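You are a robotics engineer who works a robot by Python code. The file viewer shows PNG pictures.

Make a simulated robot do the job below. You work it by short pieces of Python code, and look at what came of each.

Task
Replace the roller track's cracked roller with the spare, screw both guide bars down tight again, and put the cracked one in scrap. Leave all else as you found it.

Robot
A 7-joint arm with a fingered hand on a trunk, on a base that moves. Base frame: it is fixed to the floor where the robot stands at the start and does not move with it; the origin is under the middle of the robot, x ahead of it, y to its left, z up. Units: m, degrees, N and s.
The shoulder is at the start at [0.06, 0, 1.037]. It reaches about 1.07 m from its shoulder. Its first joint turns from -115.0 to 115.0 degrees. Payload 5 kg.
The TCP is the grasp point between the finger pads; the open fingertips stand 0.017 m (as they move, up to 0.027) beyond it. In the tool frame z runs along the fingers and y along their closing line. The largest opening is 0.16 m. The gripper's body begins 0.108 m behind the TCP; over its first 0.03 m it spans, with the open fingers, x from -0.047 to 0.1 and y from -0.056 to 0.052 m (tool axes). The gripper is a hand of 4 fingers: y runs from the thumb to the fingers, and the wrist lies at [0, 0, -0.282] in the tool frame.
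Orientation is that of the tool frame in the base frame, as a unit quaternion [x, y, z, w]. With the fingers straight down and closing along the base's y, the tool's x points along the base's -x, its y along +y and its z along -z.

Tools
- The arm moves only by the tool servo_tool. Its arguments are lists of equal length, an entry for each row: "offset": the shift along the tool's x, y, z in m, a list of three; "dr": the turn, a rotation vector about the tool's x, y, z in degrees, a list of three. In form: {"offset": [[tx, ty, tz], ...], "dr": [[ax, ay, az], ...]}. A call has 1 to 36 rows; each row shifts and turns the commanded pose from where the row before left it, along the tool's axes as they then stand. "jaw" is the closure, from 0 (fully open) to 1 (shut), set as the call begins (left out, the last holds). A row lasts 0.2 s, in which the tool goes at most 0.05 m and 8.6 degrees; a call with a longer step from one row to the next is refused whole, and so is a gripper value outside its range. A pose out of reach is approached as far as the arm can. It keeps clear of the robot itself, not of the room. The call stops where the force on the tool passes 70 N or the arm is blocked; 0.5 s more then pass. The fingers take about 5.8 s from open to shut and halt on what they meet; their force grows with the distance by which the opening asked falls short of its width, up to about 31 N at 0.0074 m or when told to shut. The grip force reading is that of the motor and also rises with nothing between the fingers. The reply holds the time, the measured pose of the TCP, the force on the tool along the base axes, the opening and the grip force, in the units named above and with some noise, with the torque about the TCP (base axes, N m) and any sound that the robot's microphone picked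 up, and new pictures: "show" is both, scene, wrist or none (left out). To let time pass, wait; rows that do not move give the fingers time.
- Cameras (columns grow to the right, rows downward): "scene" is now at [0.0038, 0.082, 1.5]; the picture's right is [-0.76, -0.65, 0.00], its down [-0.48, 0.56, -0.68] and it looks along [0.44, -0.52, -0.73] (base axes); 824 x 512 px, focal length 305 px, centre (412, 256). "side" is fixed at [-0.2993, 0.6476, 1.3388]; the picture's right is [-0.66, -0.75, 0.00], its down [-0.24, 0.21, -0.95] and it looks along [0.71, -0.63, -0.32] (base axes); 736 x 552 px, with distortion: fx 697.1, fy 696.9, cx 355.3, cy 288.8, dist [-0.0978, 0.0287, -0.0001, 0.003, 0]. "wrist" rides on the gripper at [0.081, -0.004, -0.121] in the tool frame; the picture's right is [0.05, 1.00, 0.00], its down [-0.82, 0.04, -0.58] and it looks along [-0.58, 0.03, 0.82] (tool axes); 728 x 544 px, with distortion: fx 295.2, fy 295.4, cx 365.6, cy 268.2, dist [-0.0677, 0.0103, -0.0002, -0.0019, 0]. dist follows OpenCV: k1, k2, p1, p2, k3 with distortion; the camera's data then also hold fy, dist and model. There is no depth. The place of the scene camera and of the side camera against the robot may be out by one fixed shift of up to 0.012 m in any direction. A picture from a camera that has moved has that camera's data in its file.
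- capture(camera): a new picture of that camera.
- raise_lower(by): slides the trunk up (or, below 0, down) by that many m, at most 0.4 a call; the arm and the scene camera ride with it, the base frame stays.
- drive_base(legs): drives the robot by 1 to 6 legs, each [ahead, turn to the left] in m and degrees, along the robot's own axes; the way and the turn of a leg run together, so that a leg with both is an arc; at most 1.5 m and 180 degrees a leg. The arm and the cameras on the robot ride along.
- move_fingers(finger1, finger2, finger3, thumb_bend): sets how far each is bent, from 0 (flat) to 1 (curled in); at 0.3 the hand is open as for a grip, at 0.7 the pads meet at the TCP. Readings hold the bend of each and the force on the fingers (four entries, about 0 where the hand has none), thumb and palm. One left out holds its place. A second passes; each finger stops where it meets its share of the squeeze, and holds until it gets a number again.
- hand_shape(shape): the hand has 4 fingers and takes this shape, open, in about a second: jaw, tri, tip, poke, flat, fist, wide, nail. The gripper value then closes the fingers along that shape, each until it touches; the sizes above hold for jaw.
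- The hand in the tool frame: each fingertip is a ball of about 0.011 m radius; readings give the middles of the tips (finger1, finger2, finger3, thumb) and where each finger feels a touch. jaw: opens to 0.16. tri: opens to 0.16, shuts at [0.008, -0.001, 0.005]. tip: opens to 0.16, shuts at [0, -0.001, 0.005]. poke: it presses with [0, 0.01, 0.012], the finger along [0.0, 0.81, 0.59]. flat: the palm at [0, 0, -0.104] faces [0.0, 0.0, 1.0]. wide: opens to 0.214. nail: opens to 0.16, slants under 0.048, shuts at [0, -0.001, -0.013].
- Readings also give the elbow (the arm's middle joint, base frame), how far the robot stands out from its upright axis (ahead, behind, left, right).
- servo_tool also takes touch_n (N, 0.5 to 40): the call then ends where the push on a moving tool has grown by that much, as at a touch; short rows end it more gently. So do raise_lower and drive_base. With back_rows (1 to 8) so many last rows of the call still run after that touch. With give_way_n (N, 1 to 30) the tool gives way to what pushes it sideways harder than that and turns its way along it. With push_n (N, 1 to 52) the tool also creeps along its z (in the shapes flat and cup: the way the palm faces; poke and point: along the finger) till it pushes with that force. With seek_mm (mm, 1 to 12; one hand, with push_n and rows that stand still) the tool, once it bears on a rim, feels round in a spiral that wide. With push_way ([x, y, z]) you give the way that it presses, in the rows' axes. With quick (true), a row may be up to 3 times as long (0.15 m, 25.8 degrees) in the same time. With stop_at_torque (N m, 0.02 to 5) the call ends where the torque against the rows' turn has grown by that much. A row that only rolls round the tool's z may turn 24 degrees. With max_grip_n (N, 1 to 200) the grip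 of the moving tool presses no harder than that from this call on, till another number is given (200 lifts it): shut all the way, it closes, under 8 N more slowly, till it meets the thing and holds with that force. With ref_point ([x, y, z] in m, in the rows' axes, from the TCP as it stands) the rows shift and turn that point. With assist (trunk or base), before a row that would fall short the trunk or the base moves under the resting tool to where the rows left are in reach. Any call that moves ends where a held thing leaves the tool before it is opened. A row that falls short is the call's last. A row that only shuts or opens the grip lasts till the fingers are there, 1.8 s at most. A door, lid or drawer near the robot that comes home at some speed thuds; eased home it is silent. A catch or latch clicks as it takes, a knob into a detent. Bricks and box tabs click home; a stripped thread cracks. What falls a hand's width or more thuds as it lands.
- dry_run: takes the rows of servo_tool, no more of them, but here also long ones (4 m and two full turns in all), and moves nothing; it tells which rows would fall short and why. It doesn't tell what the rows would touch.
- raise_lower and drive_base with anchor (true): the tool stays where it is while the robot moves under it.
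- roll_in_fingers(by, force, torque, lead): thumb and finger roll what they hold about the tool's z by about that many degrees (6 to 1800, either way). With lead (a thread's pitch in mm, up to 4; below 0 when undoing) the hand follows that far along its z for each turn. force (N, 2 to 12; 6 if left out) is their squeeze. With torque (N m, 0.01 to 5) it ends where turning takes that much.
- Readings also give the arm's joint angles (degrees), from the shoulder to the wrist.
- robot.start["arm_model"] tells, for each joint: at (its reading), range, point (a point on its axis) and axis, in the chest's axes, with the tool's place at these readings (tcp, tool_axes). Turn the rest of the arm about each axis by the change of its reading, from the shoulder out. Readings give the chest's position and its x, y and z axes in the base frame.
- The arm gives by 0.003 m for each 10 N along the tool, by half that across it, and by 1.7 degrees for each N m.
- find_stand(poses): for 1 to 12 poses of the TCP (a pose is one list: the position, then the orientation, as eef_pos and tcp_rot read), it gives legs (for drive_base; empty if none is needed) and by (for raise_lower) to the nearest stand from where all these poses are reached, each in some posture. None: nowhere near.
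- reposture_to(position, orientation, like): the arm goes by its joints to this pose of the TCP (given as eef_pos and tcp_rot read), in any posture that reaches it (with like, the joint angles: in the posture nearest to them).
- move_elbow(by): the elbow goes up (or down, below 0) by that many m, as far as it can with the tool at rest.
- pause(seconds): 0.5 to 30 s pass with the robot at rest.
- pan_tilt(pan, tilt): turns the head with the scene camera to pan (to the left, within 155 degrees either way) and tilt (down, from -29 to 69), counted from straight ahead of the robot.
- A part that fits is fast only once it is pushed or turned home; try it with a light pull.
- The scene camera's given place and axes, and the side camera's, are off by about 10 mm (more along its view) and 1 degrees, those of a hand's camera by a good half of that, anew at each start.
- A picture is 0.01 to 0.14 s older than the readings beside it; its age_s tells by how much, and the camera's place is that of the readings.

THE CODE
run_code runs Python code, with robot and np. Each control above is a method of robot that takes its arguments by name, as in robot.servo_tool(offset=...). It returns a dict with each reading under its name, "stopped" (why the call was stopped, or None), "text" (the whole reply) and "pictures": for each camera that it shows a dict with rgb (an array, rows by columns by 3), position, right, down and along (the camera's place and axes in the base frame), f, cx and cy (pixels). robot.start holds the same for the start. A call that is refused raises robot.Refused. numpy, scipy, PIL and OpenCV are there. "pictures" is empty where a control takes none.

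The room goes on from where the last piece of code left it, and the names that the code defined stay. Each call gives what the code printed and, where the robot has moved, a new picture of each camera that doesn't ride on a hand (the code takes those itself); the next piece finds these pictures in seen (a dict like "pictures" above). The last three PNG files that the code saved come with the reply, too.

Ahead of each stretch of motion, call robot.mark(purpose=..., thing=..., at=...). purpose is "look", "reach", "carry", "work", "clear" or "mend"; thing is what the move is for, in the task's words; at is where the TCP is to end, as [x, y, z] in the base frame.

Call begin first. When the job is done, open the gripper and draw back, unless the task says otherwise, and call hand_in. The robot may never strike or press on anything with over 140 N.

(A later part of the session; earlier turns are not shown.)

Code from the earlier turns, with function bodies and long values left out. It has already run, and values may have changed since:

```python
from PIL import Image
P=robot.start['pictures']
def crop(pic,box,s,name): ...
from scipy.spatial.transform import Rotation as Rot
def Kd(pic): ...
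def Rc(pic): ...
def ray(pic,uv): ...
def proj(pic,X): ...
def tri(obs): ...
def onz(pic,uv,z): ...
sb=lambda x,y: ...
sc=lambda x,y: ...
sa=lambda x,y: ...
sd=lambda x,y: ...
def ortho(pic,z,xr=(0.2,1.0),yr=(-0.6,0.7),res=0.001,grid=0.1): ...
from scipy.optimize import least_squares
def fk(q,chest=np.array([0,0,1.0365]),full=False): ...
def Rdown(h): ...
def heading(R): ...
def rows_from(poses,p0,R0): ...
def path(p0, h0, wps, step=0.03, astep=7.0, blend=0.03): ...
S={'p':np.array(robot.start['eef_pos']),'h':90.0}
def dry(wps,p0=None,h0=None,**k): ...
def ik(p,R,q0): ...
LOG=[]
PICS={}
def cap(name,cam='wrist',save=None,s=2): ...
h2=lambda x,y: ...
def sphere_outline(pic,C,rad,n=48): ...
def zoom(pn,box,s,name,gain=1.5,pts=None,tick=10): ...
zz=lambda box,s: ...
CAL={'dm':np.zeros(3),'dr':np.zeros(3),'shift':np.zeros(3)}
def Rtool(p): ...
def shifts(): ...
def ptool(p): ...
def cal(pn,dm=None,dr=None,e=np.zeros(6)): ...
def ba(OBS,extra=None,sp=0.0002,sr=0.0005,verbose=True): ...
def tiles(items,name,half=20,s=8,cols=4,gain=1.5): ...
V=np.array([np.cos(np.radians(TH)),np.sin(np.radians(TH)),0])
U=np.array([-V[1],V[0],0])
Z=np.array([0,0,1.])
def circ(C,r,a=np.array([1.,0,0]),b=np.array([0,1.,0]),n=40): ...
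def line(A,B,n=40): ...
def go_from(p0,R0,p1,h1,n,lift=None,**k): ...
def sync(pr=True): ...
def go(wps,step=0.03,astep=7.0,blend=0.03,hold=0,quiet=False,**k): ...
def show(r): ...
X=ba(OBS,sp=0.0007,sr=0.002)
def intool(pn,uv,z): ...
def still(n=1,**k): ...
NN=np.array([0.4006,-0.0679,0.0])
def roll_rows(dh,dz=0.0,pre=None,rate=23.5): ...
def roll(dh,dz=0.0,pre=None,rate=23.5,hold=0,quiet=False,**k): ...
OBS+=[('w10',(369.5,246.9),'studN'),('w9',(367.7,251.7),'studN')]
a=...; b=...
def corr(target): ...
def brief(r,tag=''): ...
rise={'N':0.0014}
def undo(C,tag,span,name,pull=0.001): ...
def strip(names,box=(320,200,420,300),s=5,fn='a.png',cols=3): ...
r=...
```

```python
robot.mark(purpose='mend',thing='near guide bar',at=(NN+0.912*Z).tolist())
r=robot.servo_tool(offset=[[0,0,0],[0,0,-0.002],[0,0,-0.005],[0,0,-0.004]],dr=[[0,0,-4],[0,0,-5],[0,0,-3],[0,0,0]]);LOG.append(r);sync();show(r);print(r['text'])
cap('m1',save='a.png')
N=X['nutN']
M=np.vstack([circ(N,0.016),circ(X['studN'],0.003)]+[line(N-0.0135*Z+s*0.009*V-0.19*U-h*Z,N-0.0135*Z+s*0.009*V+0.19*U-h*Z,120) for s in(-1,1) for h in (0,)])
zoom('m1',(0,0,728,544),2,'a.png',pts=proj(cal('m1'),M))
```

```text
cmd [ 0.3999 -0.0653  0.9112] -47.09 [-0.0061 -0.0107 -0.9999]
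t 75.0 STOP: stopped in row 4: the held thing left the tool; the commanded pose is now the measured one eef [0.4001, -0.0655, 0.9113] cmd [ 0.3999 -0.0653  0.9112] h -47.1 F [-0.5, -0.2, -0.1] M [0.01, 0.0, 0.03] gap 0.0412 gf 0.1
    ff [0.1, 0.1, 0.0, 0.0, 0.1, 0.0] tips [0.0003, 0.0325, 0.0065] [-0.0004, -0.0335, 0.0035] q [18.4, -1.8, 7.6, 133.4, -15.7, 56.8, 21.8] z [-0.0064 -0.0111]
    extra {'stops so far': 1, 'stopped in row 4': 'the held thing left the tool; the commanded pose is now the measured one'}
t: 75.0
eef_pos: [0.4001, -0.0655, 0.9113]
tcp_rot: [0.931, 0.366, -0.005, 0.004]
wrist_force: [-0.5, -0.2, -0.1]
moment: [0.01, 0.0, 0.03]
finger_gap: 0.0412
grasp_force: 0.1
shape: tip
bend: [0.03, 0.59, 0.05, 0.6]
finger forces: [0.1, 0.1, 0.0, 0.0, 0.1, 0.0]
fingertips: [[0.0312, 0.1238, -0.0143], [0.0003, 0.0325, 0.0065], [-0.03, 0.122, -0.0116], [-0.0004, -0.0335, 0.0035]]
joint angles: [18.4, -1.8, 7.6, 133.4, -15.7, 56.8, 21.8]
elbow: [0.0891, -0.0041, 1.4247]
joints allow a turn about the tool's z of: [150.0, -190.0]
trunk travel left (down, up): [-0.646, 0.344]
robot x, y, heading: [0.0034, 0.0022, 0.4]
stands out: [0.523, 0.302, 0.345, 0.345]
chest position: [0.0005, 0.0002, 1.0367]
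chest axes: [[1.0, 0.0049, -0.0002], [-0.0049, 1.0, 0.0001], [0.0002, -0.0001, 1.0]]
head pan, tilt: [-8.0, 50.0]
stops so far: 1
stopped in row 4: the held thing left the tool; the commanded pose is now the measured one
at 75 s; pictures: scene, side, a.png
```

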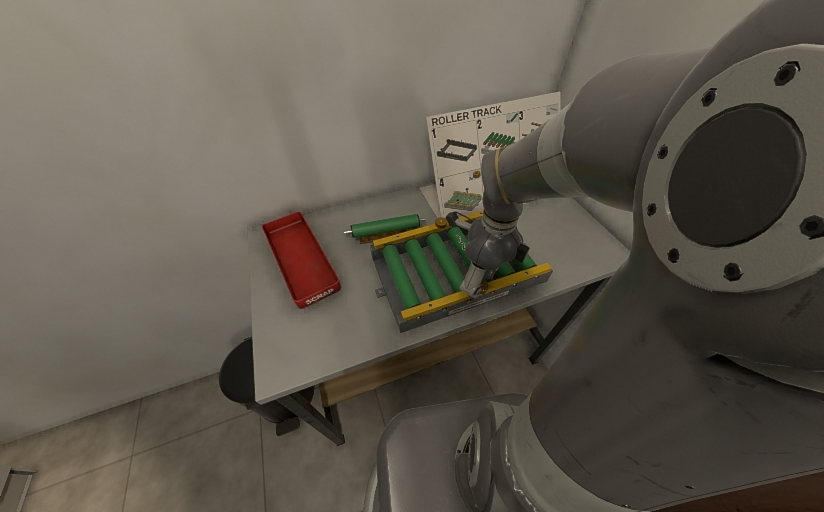

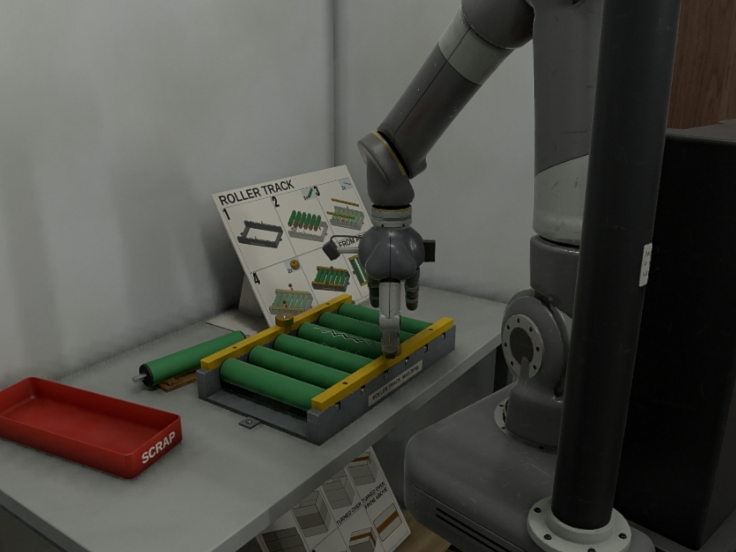

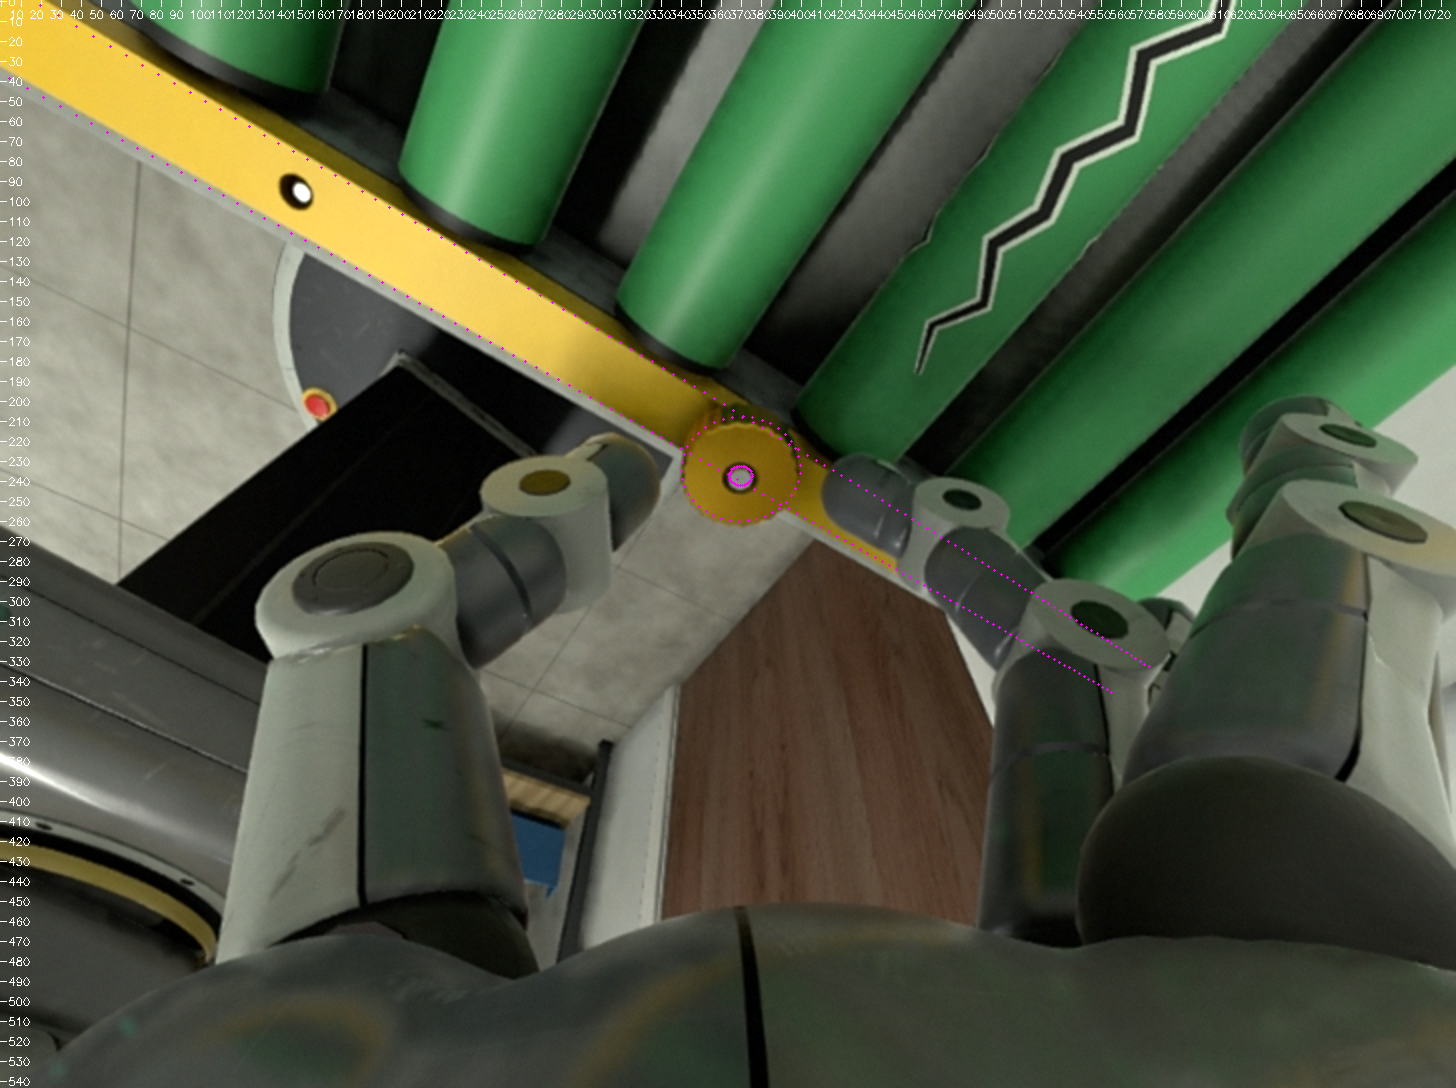

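```python
def fix_row(target):
    off,dr=rows_from([(np.array(target),Rdown(S['h']))],S['p'],S['R']);return off,dr
def send(off,dr,dh=0,**k):
    q0=LOG[-1]['joint angles'][6];h0=S['h']
    r=robot.servo_tool(offset=off,dr=dr,**k);LOG.append(r);S['h']=h0-(r['joint angles'][6]-q0);sync(False);return r
Z0=[[0,0,0]]
def undo(C,tag,h_start,h_end,name,pull=0.001,zsafe=0.907,zmin=0.9037):
    z=max(zmin,0.8965+rise[tag]+0.001);zb=max(z,zsafe)
    o1,d1=fix_row(C+zb*Z);o2,d2=roll_rows(h_start-S['h'])
    if zb>z: o2[-1]=[0,0,zb-z]
    r=send(Z0+o1+o2,Z0+d1+d2,jaw=0.74,stop_at_torque=0.6)
    assert not r['stopped'],r['text']
    span=h_end-S['h'];dz=span/360*0.00125
    o,d=roll_rows(span,dz+pull)
    r=send(Z0+o,Z0+d,jaw=0.87,max_grip_n=14,stop_at_torque=0.6);brief(r,name)
    assert not r['stopped'],r['text']
    rise[tag]+=dz;cap(name);return r
robot.mark(purpose='work',thing='thumb nut of the near guide bar',at=(NN+0.905*Z).tolist())
r=undo(NN,'N',-183,132,'n0',pull=0.0)
strip(['w13','n0'])
```

```text
Traceback (most recent call last):
  File "code25", line 20, in <module>
    r=undo(NN,'N',-183,132,'n0',pull=0.0)
  File "code25", line 12, in undo
    r=send(Z0+o1+o2,Z0+d1+d2,jaw=0.74,stop_at_torque=0.6)
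  File "code25", line 6, in send
    r=robot.servo_tool(offset=off,dr=dr,**k);LOG.append(r);S['h']=h0-(r['joint angles'][6]-q0);sync(False);return r
Refused: row 9 steps farther than a row can; nothing moved
at 75 s; pictures: scene, side
```

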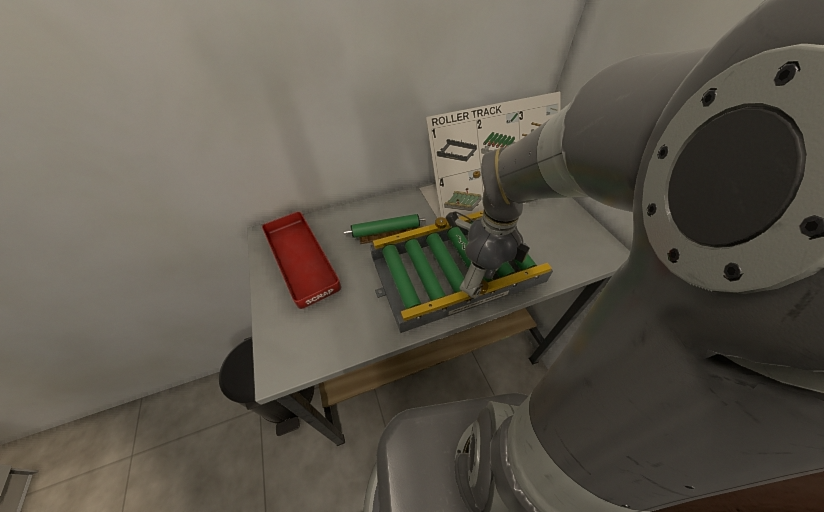

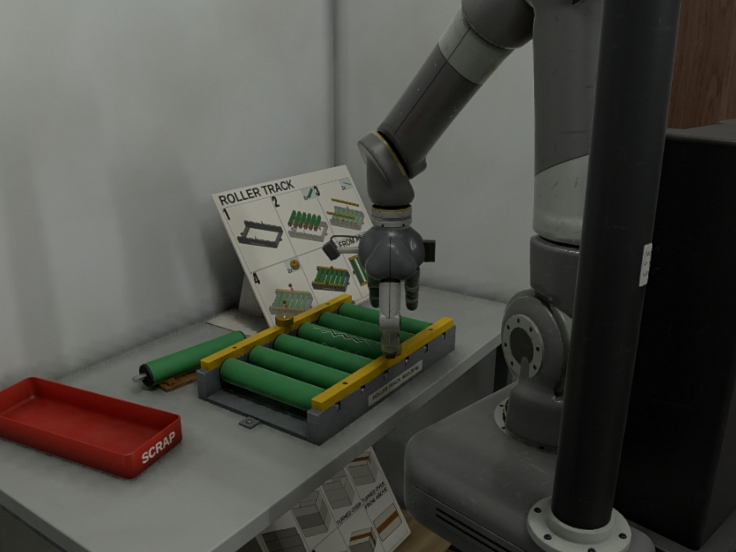

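```python
def wind(C,h_to,z,zb,jaw=0.74):
    o1,d1=fix_row(C+zb*Z);dh=h_to-S['h']
    if zb>z+1e-4:
        e=np.sign(dh)*6;o2,d2=roll_rows(dh-e);o2.append([0,0,zb-z]);d2.append([0,0,-e])
    else: o2,d2=roll_rows(dh)
    r=send(Z0+o1+o2,Z0+d1+d2,jaw=jaw,stop_at_torque=0.6)
    assert not r['stopped'],r['text']
    return r
def undo(C,tag,h_start,h_end,name,pull=0.001,zsafe=0.907,zmin=0.9037):
    z=max(zmin,0.8965+rise[tag]+0.001)
    wind(C,h_start,z,max(z,zsafe))
    span=h_end-S['h'];dz=span/360*0.00125
    o,d=roll_rows(span,dz+pull)
    r=send(Z0+o,Z0+d,jaw=0.87,max_grip_n=14,stop_at_torque=0.6);brief(r,name)
    assert not r['stopped'],r['text']
    rise[tag]+=dz;cap(name);return r
r=undo(NN,'N',-183,132,'n0',pull=0.0)
strip(['w13','n0']);print(r['touch'],r['fingertips'])
```

```text
n0 t 81.9  eef [0.3991, -0.0688, 0.9057] F [-2.5, -0.1, -0.8] M [-0.01, -0.02, 0.0] gap 0.0299 ff [0.0, 11.6, 0.0, 0.0, 9.6] j7 -158.4 {}
[None, [-0.0017, 0.0164, 0.0067], None, [-0.0004, -0.0153, 0.0064]] [[0.0304, 0.0943, 0.0051], [0.0003, 0.0243, 0.0057], [-0.0298, 0.0972, 0.0034], [0.0006, -0.0249, 0.0037]]
at 82 s; pictures: scene, side, a.png
```

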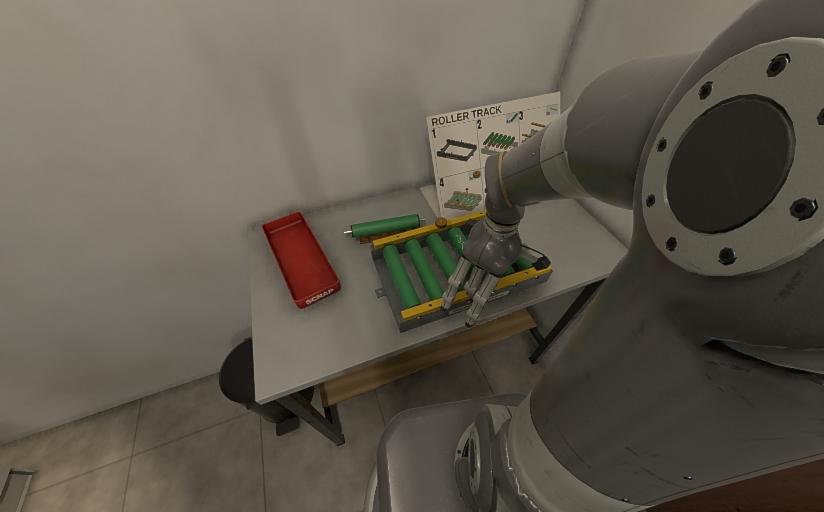

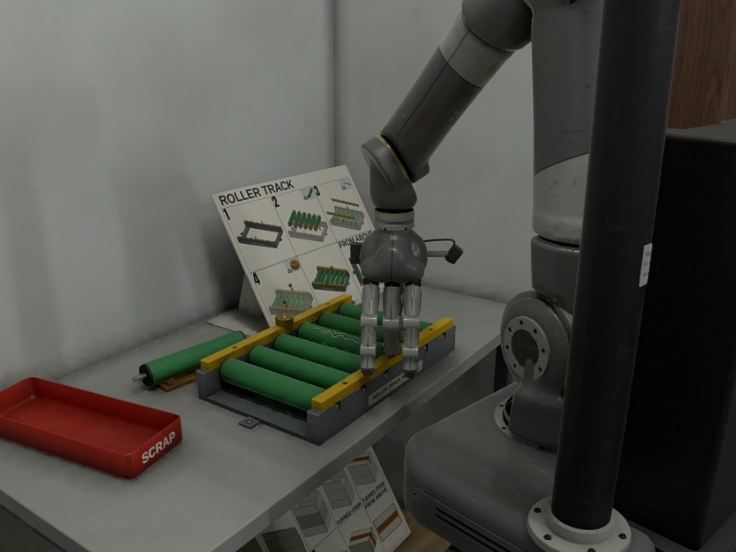

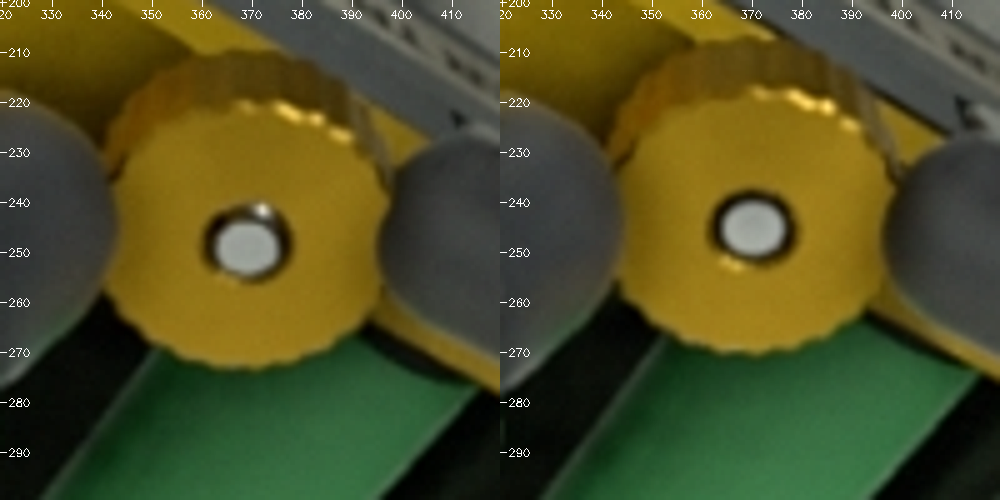

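```python
NN=np.array([0.4000,-0.0680,0.0])
for k,pl in ((1,0.0),(2,0.0003),(3,0.0007)): r=undo(NN,'N',-183,132,'n%d'%k,pull=pl)
strip(['n1','n2','n3']);print(r['touch'],r['fingertips'])
```

```text
n1 t 91.3  eef [0.3992, -0.0681, 0.9044] F [-2.4, -0.5, 0.7] M [0.05, 0.04, -0.03] gap 0.0266 ff [0.0, 14.5, 0.0, 0.0, 11.9] j7 -158.9 {}
n2 t 100.8  eef [0.4005, -0.0675, 0.9046] F [-2.7, 3.1, -0.7] M [0.03, 0.03, 0.0] gap 0.0283 ff [0.0, 13.0, 0.1, 0.0, 10.1] j7 -159.0 {}
n3 t 110.3  eef [0.3999, -0.068, 0.9061] F [0.1, 1.5, -1.4] M [-0.01, -0.02, -0.01] gap 0.0274 ff [0.0, 12.7, 0.0, 0.0, 11.7] j7 -158.6 {}
[None, [0.0002, 0.015, 0.0056], None, [-0.0013, -0.0143, 0.0034]] [[0.0297, 0.1025, 0.002], [-0.0003, 0.0226, 0.0059], [-0.0302, 0.0937, 0.005], [0.0, -0.0241, 0.0043]]
at 110 s; pictures: scene, side, a.png
```

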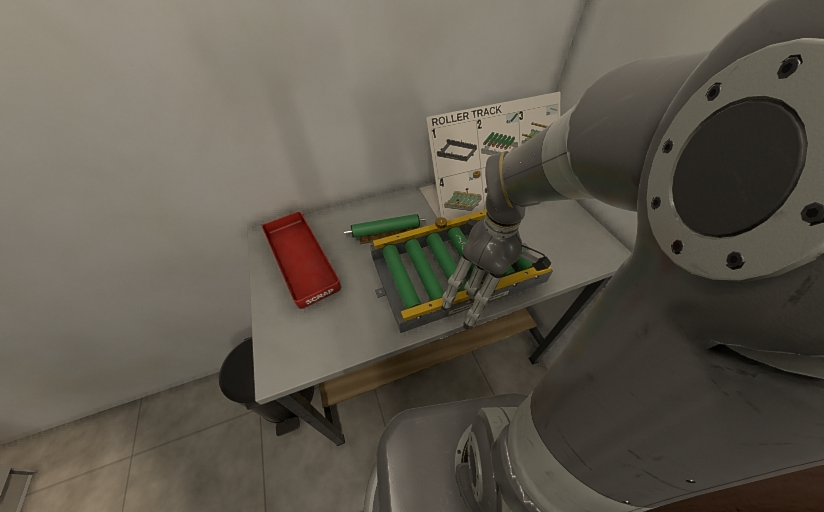

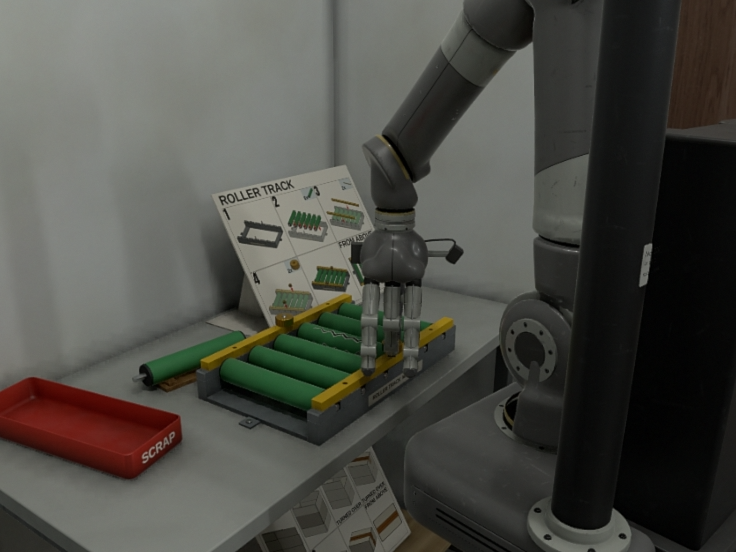

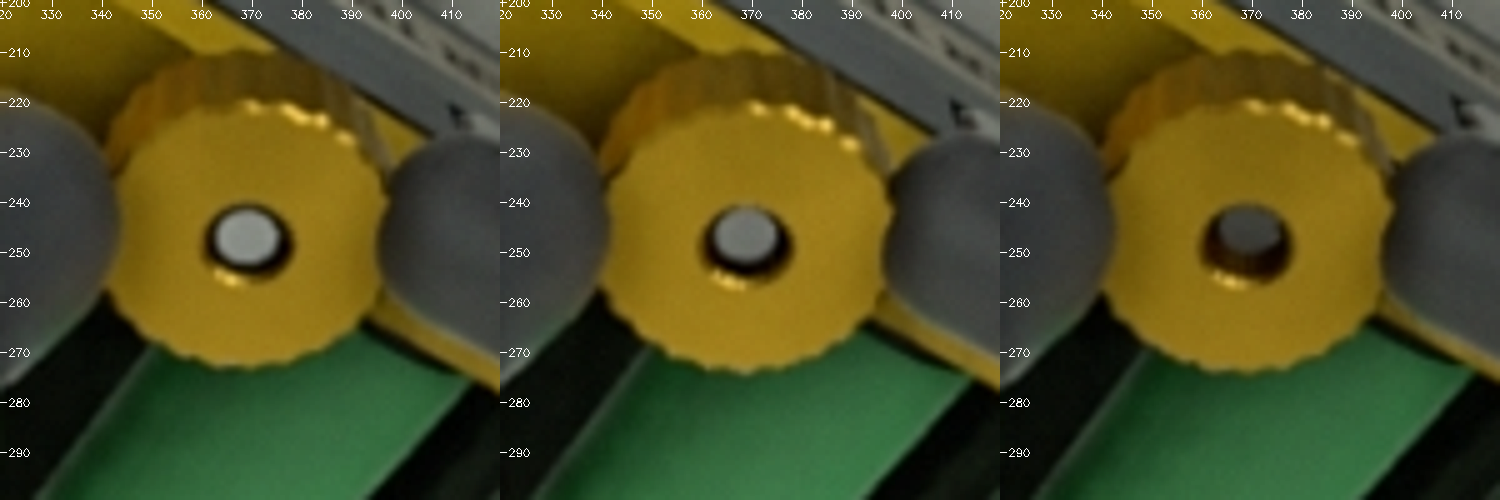

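```python
names=[]
for k in range(4,8):
    r=undo(NN,'N',-183,132,'n%d'%k,pull=0.0013,zmin=0.9045);names.append('n%d'%k)
    if r['wrist_force'][2]>-1.6:break
strip(names);print(r['touch'],rise)
```

```text
n4 t 119.7  eef [0.3999, -0.0672, 0.9071] F [1.0, -0.2, -0.2] M [-0.02, 0.05, 0.0] gap 0.0279 ff [0.0, 11.9, 0.0, 0.0, 12.1] j7 -158.2 {}
[None, [-0.0013, 0.0156, 0.0054], None, [0.0013, -0.0151, 0.0044]] {'N': np.float64(0.006868317677733714)}
at 120 s; pictures: scene, side, a.png
```

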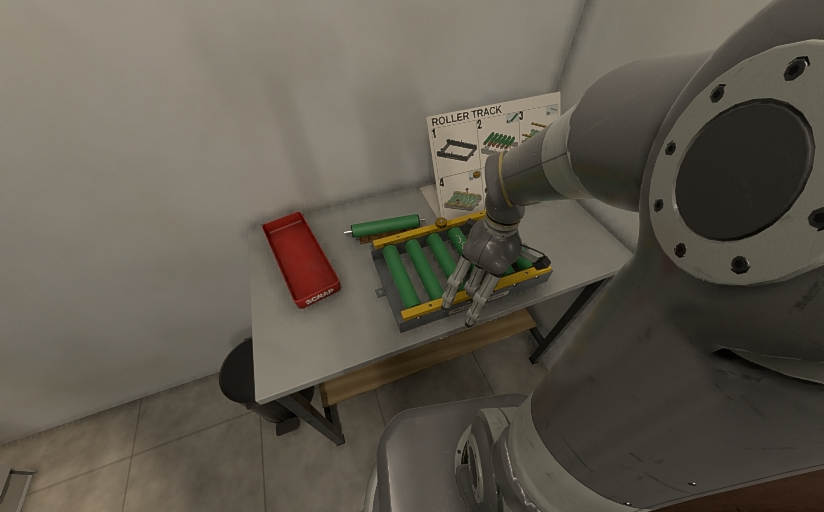

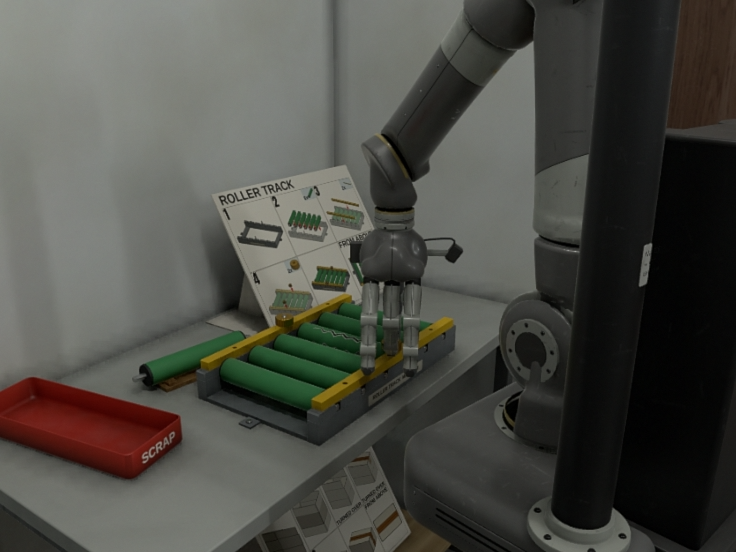

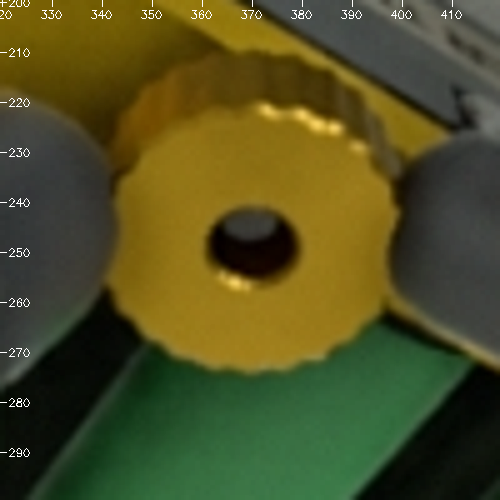

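```python
robot.mark(purpose='work',thing='thumb nut of the near guide bar',at=(NN+0.922*Z).tolist())
r=send([[0,0,-0.001]]*3+[[0,0,-0.002]]*6,Z0*9,touch_n=4);show(r)
cap('n5');strip(['n4','n5'])
```

```text
t 121.8   eef [0.4002, -0.0686, 0.9225] cmd [ 0.4004 -0.0672  0.9223] h 131.9 F [0.1, 0.4, -0.8] M [-0.04, 0.01, -0.01] gap 0.0278 gf 14.5
    ff [0.0, 11.4, 0.1, 0.0, 11.4, 0.0] tips [0.0004, 0.0237, 0.0061] [0.001, -0.0249, 0.0037] q [5.5, -3.1, -6.0, 132.8, -16.1, 58.7, -158.7] z [0. 0.]
    extra {'touch': [None, [-0.0002, 0.0158, 0.0048], None, [0.001, -0.0152, 0.0037]], 'stops so far': 1}
at 122 s; pictures: scene, side, a.png
```

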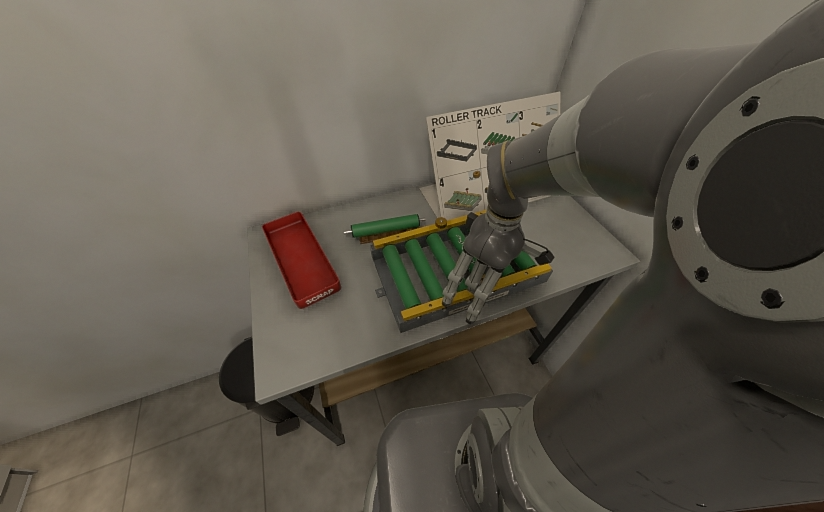

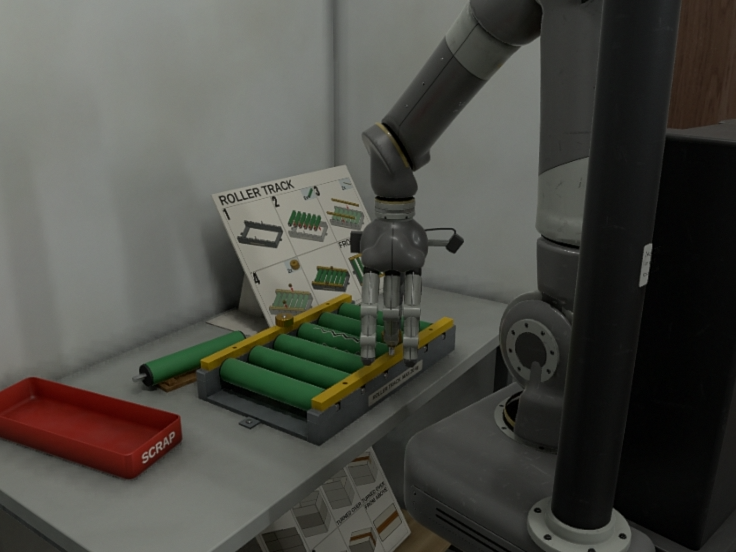

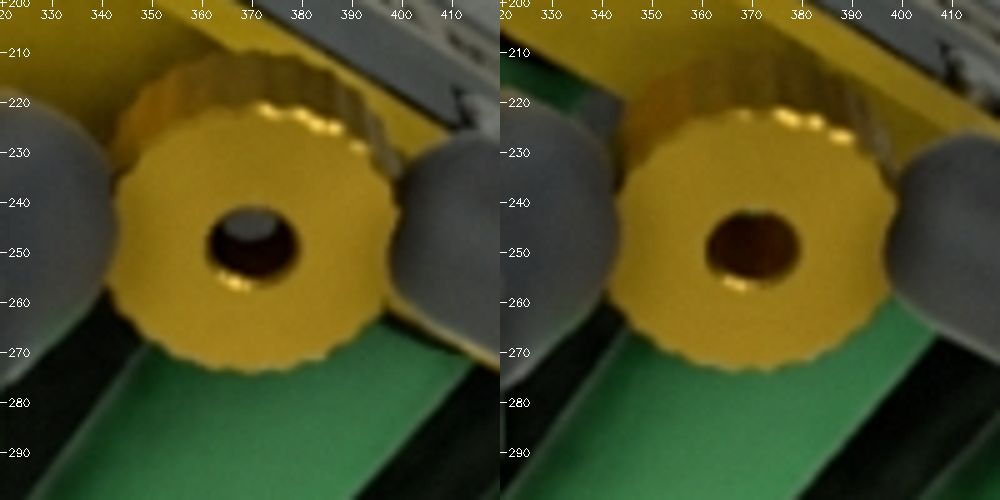

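```python
# refit with height prior from the touches
OBS=[o for o in OBS]
ex=lambda x,X_:np.array([(X_['hNearR'][2]-0.8828)/0.0005])
CAL['shift']=shifts().mean(0);print(CAL['shift'],shifts().std(0))
X=ba(OBS,extra=ex,sp=0.0007,sr=0.002,verbose=False)
for k in('studN','nutN','hNearR','hFarR','tabR','cardBR','barNR_in','barNR_out'):print(k,X[k])
for nm,uv,z in [('nutF',(600.3,238.8),X['nutN'][2]),('hFarL',(712.8,153.3),0.8828)]:
    X[nm]=onz(cal('w1'),uv,z);print(nm,X[nm])
for c in('scene','side'):
    p=dict(seen[c]);p['cam']=c;PICS[c+'2']=p
zoom('scene2',(230,170,650,420),3,'a.png',tick=20)
```

```text
[ 0.0013 -0.0001  0.0015] [0.001  0.0006 0.0008]
rms px 0.15264164535825933 max 0.5190569511139245
dm [-0.005  -0.0021 -0.0038] [0.001  0.0006 0.001 ] dr [ 0.0358  0.2835 -0.4056] [0.1391 0.2116 0.1763]
studN [ 0.4003 -0.0672  0.8982]
nutN [ 0.4002 -0.0674  0.8959]
hNearR [ 0.4278 -0.1884  0.8827]
hFarR [ 0.6434 -0.1389  0.8832]
tabR [ 0.5553 -0.2496  0.8265]
cardBR [ 0.7576 -0.4464  0.8268]
barNR_in [ 0.4514 -0.2504  0.8834]
barNR_out [ 0.4338 -0.2546  0.8831]
nutF [ 0.6149 -0.0171  0.8959]
hFarL [0.5862 0.1029 0.8828]
at 122 s; pictures: a.png
```

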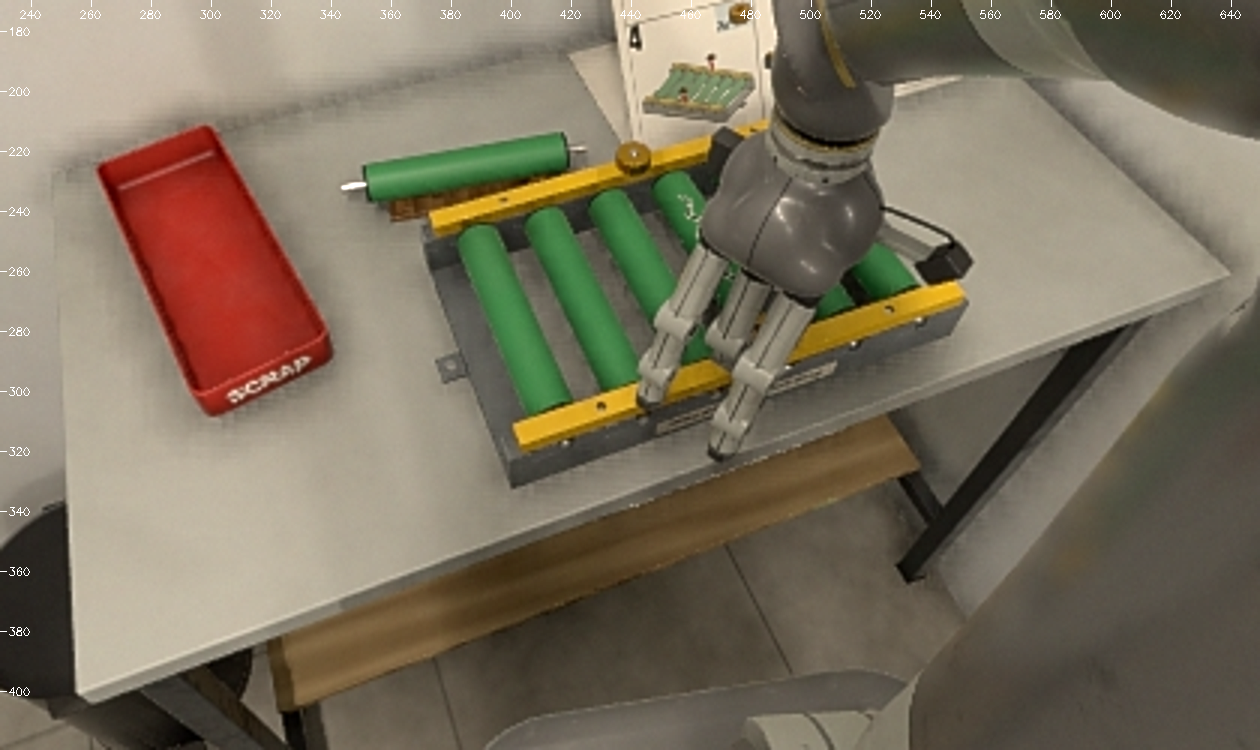

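```python
TH=13.2;V=np.array([np.cos(np.radians(TH)),np.sin(np.radians(TH)),0]);U=np.array([-V[1],V[0],0])
O=np.array([0.4001,-0.0676,0])
def W(u,v,z): return O+u*U+v*V+z*Z
def UV(p): return np.array([(p-O)@U,(p-O)@V,p[2]])
ZT=0.823
tabc=onz(cal('wrist0'),h2(548,305),ZT);print('table corner',tabc,UV(tabc))
for k in('studN','hNearR','hFarR','hFarL','nutF','tabR','cardBR','barNR_in','barNR_out'):print(k,UV(X[k]))
def fitcam(pic,pts):
    A=np.array([a for a,b in pts]);B=np.array([b for a,b in pts])
    def mk(x):
        q=dict(pic);q['position']=pic['position']+x[:3];q['right'],q['down'],q['along']=(Rot.from_rotvec(x[3:]).as_matrix()@Rc(pic)).T;return q
    s=least_squares(lambda x:np.r_[((proj(mk(x),A)-B)/0.4).ravel(),x[:3]/0.015,x[3:]/0.02],np.zeros(6));print(s.x[:3],np.degrees(s.x[3:]),np.round(s.fun[:-6]*0.4,1));return mk(s.x)
z3=zz((230,170),3)
SC=fitcam(PICS['scene2'],[(W(0.124,0,.8828),z3(601,406)),(W(-0.124,0,.8828),z3(889,309)),(W(0.124,0.22,.8828),z3(504,200)),(W(0,0.22,.898),z3(633,154)),(W(0.2126,0.11,.8265),z3(451,366)),(tabc,z3(1230,272)),(W(-0.19,-0.009,.8828),z3(964,293)),(W(0.19,0.009,.8828),z3(513,426))])
SD=fitcam(P['side'],[(W(0.124,0,.8828),sc(902,493)),(W(-0.124,0,.8828),sc(1243,277)),(W(0.124,0.22,.8828),sc(458,350)),(W(-0.124,0.22,.8828),sc(831,175)),(W(0,0.22,.898),sc(657,227)),(W(0,0,.898),sc(1089,345)),(W(0.2126,0.11,.8265),sc(516,647)),(X['cardBR'],sd(1192,773))])
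for nm,uv,z in [('tableFL',(78,697),ZT),('tableBL',(52,172),ZT),('trayFLbot',(213,416),ZT),('trayFRbot',(333,358),ZT),('frameNL',(512,487),ZT),('cradleFL',(390,221),ZT),('foot',(569,57),ZT),('edge mid',(700,468),ZT)]:
    p=onz(SC,z3(*uv),z);print(nm,p,UV(p))
for nm,a,b in [('axleL',z3(342,187),sc(55,479)),('cardTL',(425.5,117),sd(68,235)),('trayFRtop',z3(327,327),sc(237,622)),('trayBRtop',z3(211,125),(31,377)),('frameNL',z3(512,487),sc(797,742))]:
    p,e=tri([(SC,a),(SD,b)]);print(nm,p,UV(p),e)
p,e=tri([(SC,z3(586,149)),(cal('w1'),(607.5,247.5)),(cal('w2'),(701,202))]);print('axleR',p,UV(p),e)
```

```text
table corner [ 0.4643 -0.5405  0.823 ] [-0.475  -0.0455  0.823 ]
studN [0.0003 0.0003 0.8982]
hNearR [-0.124  -0.0006  0.8827]
hFarR [-0.125   0.2206  0.8832]
hFarL [0.1235 0.2202 0.8828]
nutF [0.0001 0.2207 0.8959]
tabR [-0.2126  0.1095  0.8265]
cardBR [-0.4504  0.2616  0.8268]
barNR_in [-0.1897  0.0082  0.8834]
barNR_out [-0.1898 -0.0098  0.8831]
[ 0.0071 -0.0099 -0.0183] [0.5413 1.07   0.0887] [ 0.2  0.2 -0.3 -0.1  0.   0.5  0.3 -0.3 -0.4 -0.  -0.   0.   0.1  0.1  0.1 -0.3]
[-0.0049 -0.0048 -0.0061] [ 0.1888  0.2741 -0.3301] [ 0.4  0.4 -0.1  0.5 -0.   0.4 -0.3  0.6 -0.  -0.4 -0.1 -0.8 -0.1 -0.4  0.3 -0.3]
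tableFL [0.2361 0.427  0.823 ] [ 0.5189 -0.0467  0.823 ]
tableBL [0.7433 0.5445 0.823 ] [0.5175 0.4739 0.823 ]
trayFLbot [0.4395 0.358  0.823 ] [0.4053 0.1356 0.823 ]
trayFRbot [0.4823 0.2623 0.823 ] [0.3024 0.1554 0.823 ]
frameNL [0.3456 0.1247 0.823 ] [ 0.1997 -0.0092  0.823 ]
cradleFL [0.6309 0.2105 0.823 ] [0.2181 0.2882 0.823 ]
foot [0.8487 0.0057 0.823 ] [-0.031   0.4535  0.823 ]
edge mid [ 0.3415 -0.0214  0.823 ] [ 0.0583 -0.0465  0.823 ]
axleL [0.6548 0.2503 0.8491] [0.2514 0.3206 0.8491] [0.0015325798214665324, 0.0015325798214666897]
cardTL [ 0.809  -0.0017  1.0863] [-0.0292  0.4131  1.0863] [0.0004759289779695263, 0.0004759289779696303]
trayFRtop [0.4877 0.2597 0.8593] [0.2986 0.16   0.8593] [0.001207411154851047, 0.0012074111548509867]
trayBRtop [0.7494 0.3782 0.8583] [0.3542 0.4419 0.8583] [0.0010433465981130098, 0.00104334659811257]
frameNL [0.3461 0.1247 0.8218] [ 0.1995 -0.0086  0.8218] [2.450906248099706e-05, 2.4509062481043738e-05]
axleR [0.6782 0.014  0.8483] [0.016  0.2894 0.8483] [0.001788398936298413, 0.001090420540479854, 0.0008976231081214202]
at 122 s; pictures: none, as the robot has not moved
```

```python
PN1=W(0.37,0.008,0.0);HP=TH-90
robot.mark(purpose='carry',thing='thumb nut of the near guide bar',at=(PN1+0.841*Z).tolist())
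wps=[(W(0.03,0,0.948),120),(W(0.34,0.008,0.94),HP+15),(PN1+0.852*Z,HP)]
off,dr=rows_from(path(S['p'],S['h'],wps,0.025,8.4,0.025),S['p'],S['R']);d=robot.dry_run(offset=off,dr=dr);print(len(off),d['text'])
if 'every row' in d['text']:
    r=go(wps,step=0.025,astep=8.4,blend=0.025)
    cap('p1',save='a.png')
```

```text
29 every row is in reach
fingertips at the last pose, as now bent (base frame): [[0.374, 0.208, 0.848], [0.329, 0.271, 0.846], [0.316, 0.195, 0.848], [0.317, 0.318, 0.848]]
t 128.1   eef [0.3237, 0.2945, 0.8514] cmd [0.3226 0.2937 0.8515] h -76.8 F [-0.2, 0.6, -0.9] M [0.0, 0.02, 0.03] gap 0.0278 gf 13.5
    ff [0.1, 11.4, 0.0, 0.0, 11.5, 0.1] tips [0.0004, 0.0237, 0.0061] [0.001, -0.0249, 0.0037] q [-1.6, 16.0, 50.3, 129.4, -30.9, 48.3, 128.9] z [-0.0007  0.006 ]
    extra {'touch': [None, [0.0002, 0.0154, 0.0048], None, [0.0001, -0.0147, 0.0037]], 'stops so far': 1}
at 128 s; pictures: scene, side, a.png
```

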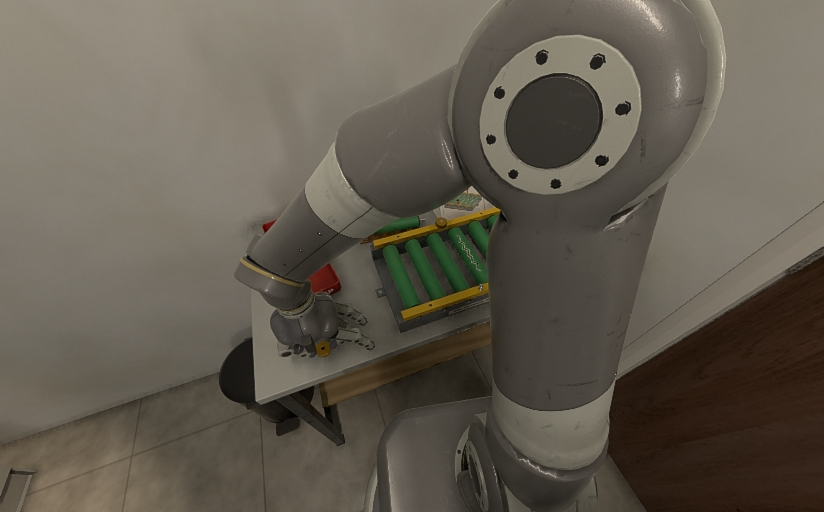

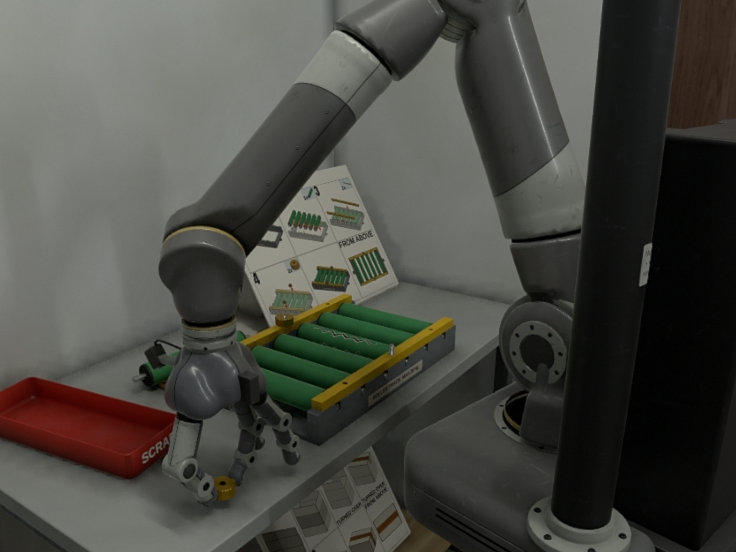

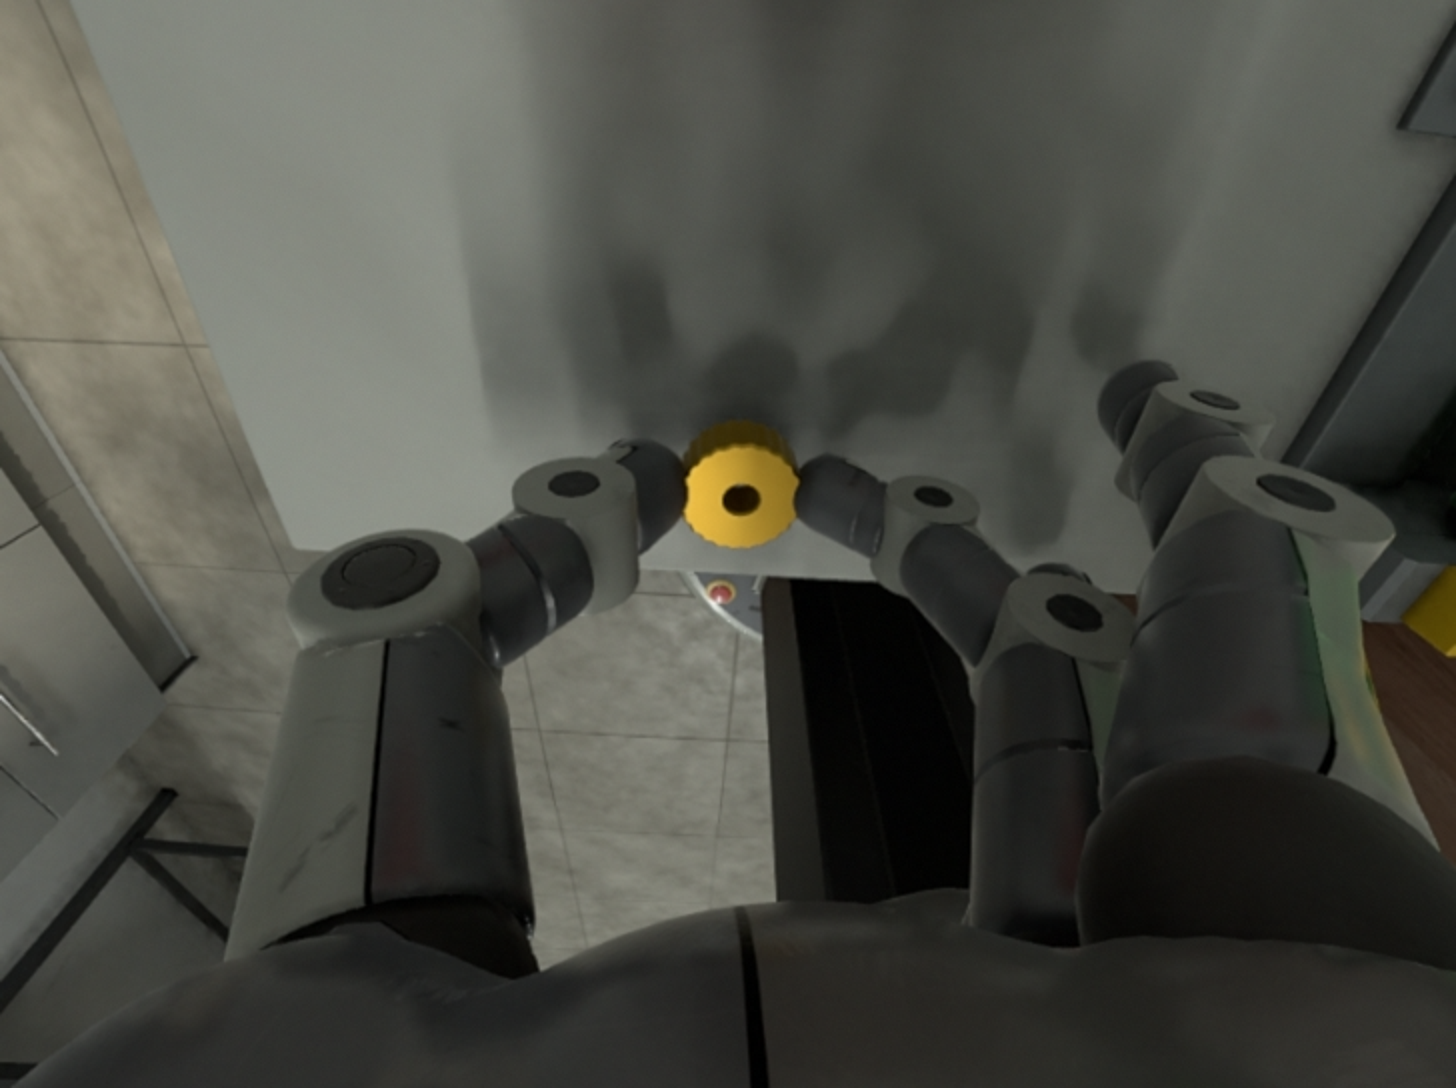

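```python
r=send([[0,0,0.003],[0,0,0.003]]+[[0,0,0.001]]*9,Z0*11,touch_n=2.0);show(r)
```

```text
t 130.8 STOP: stopped in row 11: the force on the tool changed by as much as was asked; the commanded pose now lies on the row's line, as far along as the tool got eef [0.3226, 0.2937, 0.8381] cmd [0.3229 0.2939 0.8383] h -76.8 F [0.0, -0.7, 0.1] M [-0.06, 0.02, 0.03] gap 0.0273 gf 13.5
    ff [0.1, 13.6, 0.1, 0.0, 12.2, 0.1] tips [0.0004, 0.0237, 0.0061] [0.0001, -0.0233, 0.0025] q [-3.4, 17.8, 48.6, 129.9, -32.7, 46.3, 131.6] z [-0.0007  0.006 ]
    extra {'touch': [None, [-0.0001, 0.0175, 0.0071], None, [0.0009, -0.0142, 0.0041]], 'stops so far': 1, 'stopped in row 11': "the force on the tool changed by as much as was asked; the commanded pose now lies on the row's line, as far along as the tool got"}
at 131 s; pictures: scene, side
```

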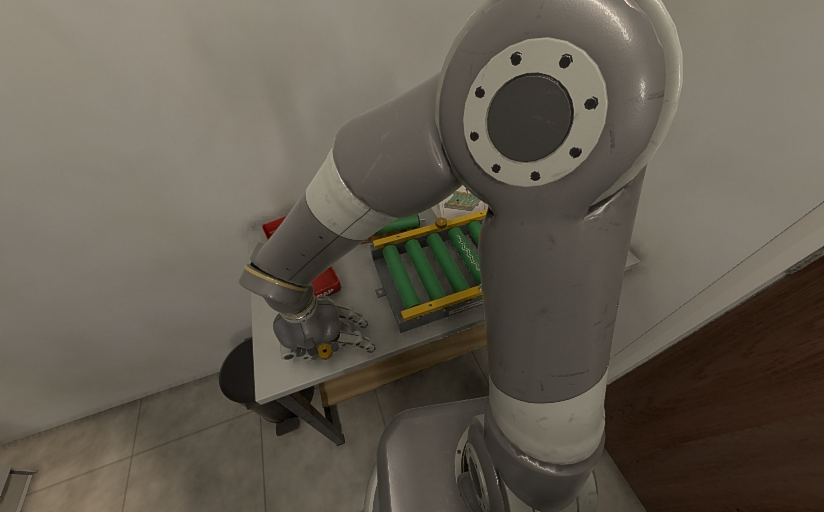

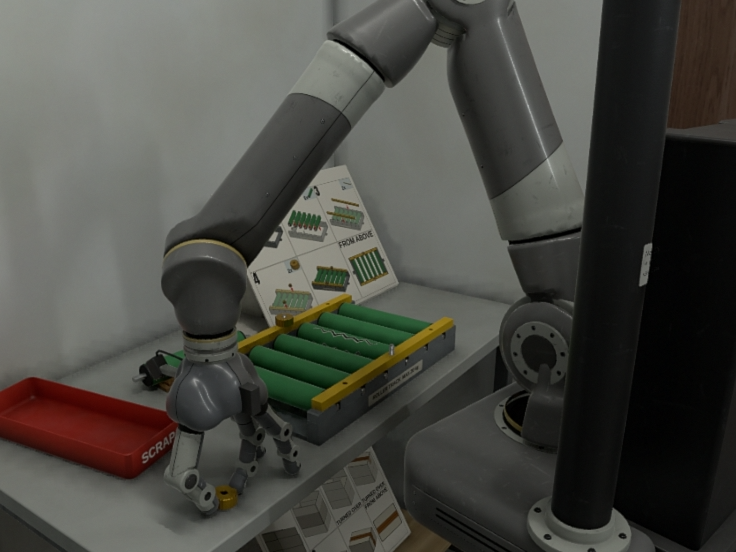

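```python
robot.mark(purpose='clear',thing='thumb nut of the near guide bar',at=(PN1+0.86*Z).tolist())
r=send([[0,0,-0.001],[0,0,-0.001],[0,0,0]],Z0*3,jaw=0.72);show(r)
cap('p2');strip(['p1','p2'])
NF=W(0,0.2203,0)
wps=[(PN1+0.945*Z,HP-15),(W(0.03,0.2,0.95),-170),(NF+0.925*Z,-184)]
off,dr=rows_from(path(S['p'],S['h'],wps,0.03,8.0,0.025),S['p'],S['R']);d=robot.dry_run(offset=off,dr=dr);print(len(off),d['text'])
if 'every row' in d['text'] and max(r['finger forces'])<1:
    robot.mark(purpose='reach',thing='thumb nut of the far guide bar',at=(NF+0.897*Z).tolist())
    r=go(wps,step=0.03,astep=8.0,blend=0.025)
    cap('f0',save='b.png')
    tiles([('f0',proj(cal('f0'),NF+0.898*Z)[0],'stud'),('f0',proj(cal('f0'),X['hFarL'])[0],'hFarL')],'c.png',half=16,s=10,cols=2)
```

```text
t 131.9   eef [0.3244, 0.2942, 0.8402] cmd [0.3228 0.294  0.8405] h -76.7 F [0.1, -0.7, -1.0] M [0.03, 0.01, -0.01] gap 0.0435 gf 0.0
    ff [0.0, 0.0, 0.0, 0.1, 0.0, 0.1] tips [0.0004, 0.0318, 0.0061] [-0.0002, -0.0334, 0.0045] q [-3.2, 17.5, 48.8, 129.8, -32.4, 46.5, 131.1] z [-0.0007  0.006 ]
    extra {'stops so far': 1}
21 every row is in reach
fingertips at the last pose, as now bent (base frame): [[0.503, -0.04, 0.929], [0.583, -0.015, 0.919], [0.506, 0.02, 0.929], [0.648, -0.02, 0.921]]
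t 136.6   eef [0.6162, -0.0168, 0.9258] cmd [ 0.6149 -0.0172  0.9254] h 175.7 F [0.4, 0.1, -1.0] M [-0.02, 0.01, 0.01] gap 0.045 gf 0.2
    ff [0.0, 0.0, 0.1, 0.1, 0.0, 0.0] tips [0.0004, 0.0318, 0.0061] [0.0007, -0.0344, 0.004] q [17.4, 25.7, 19.7, 96.0, -29.2, 70.4, 170.5] z [ 0.0028 -0.0001]
    extra {'stops so far': 1}
at 137 s; pictures: scene, side, a.png, b.png, c.png
```

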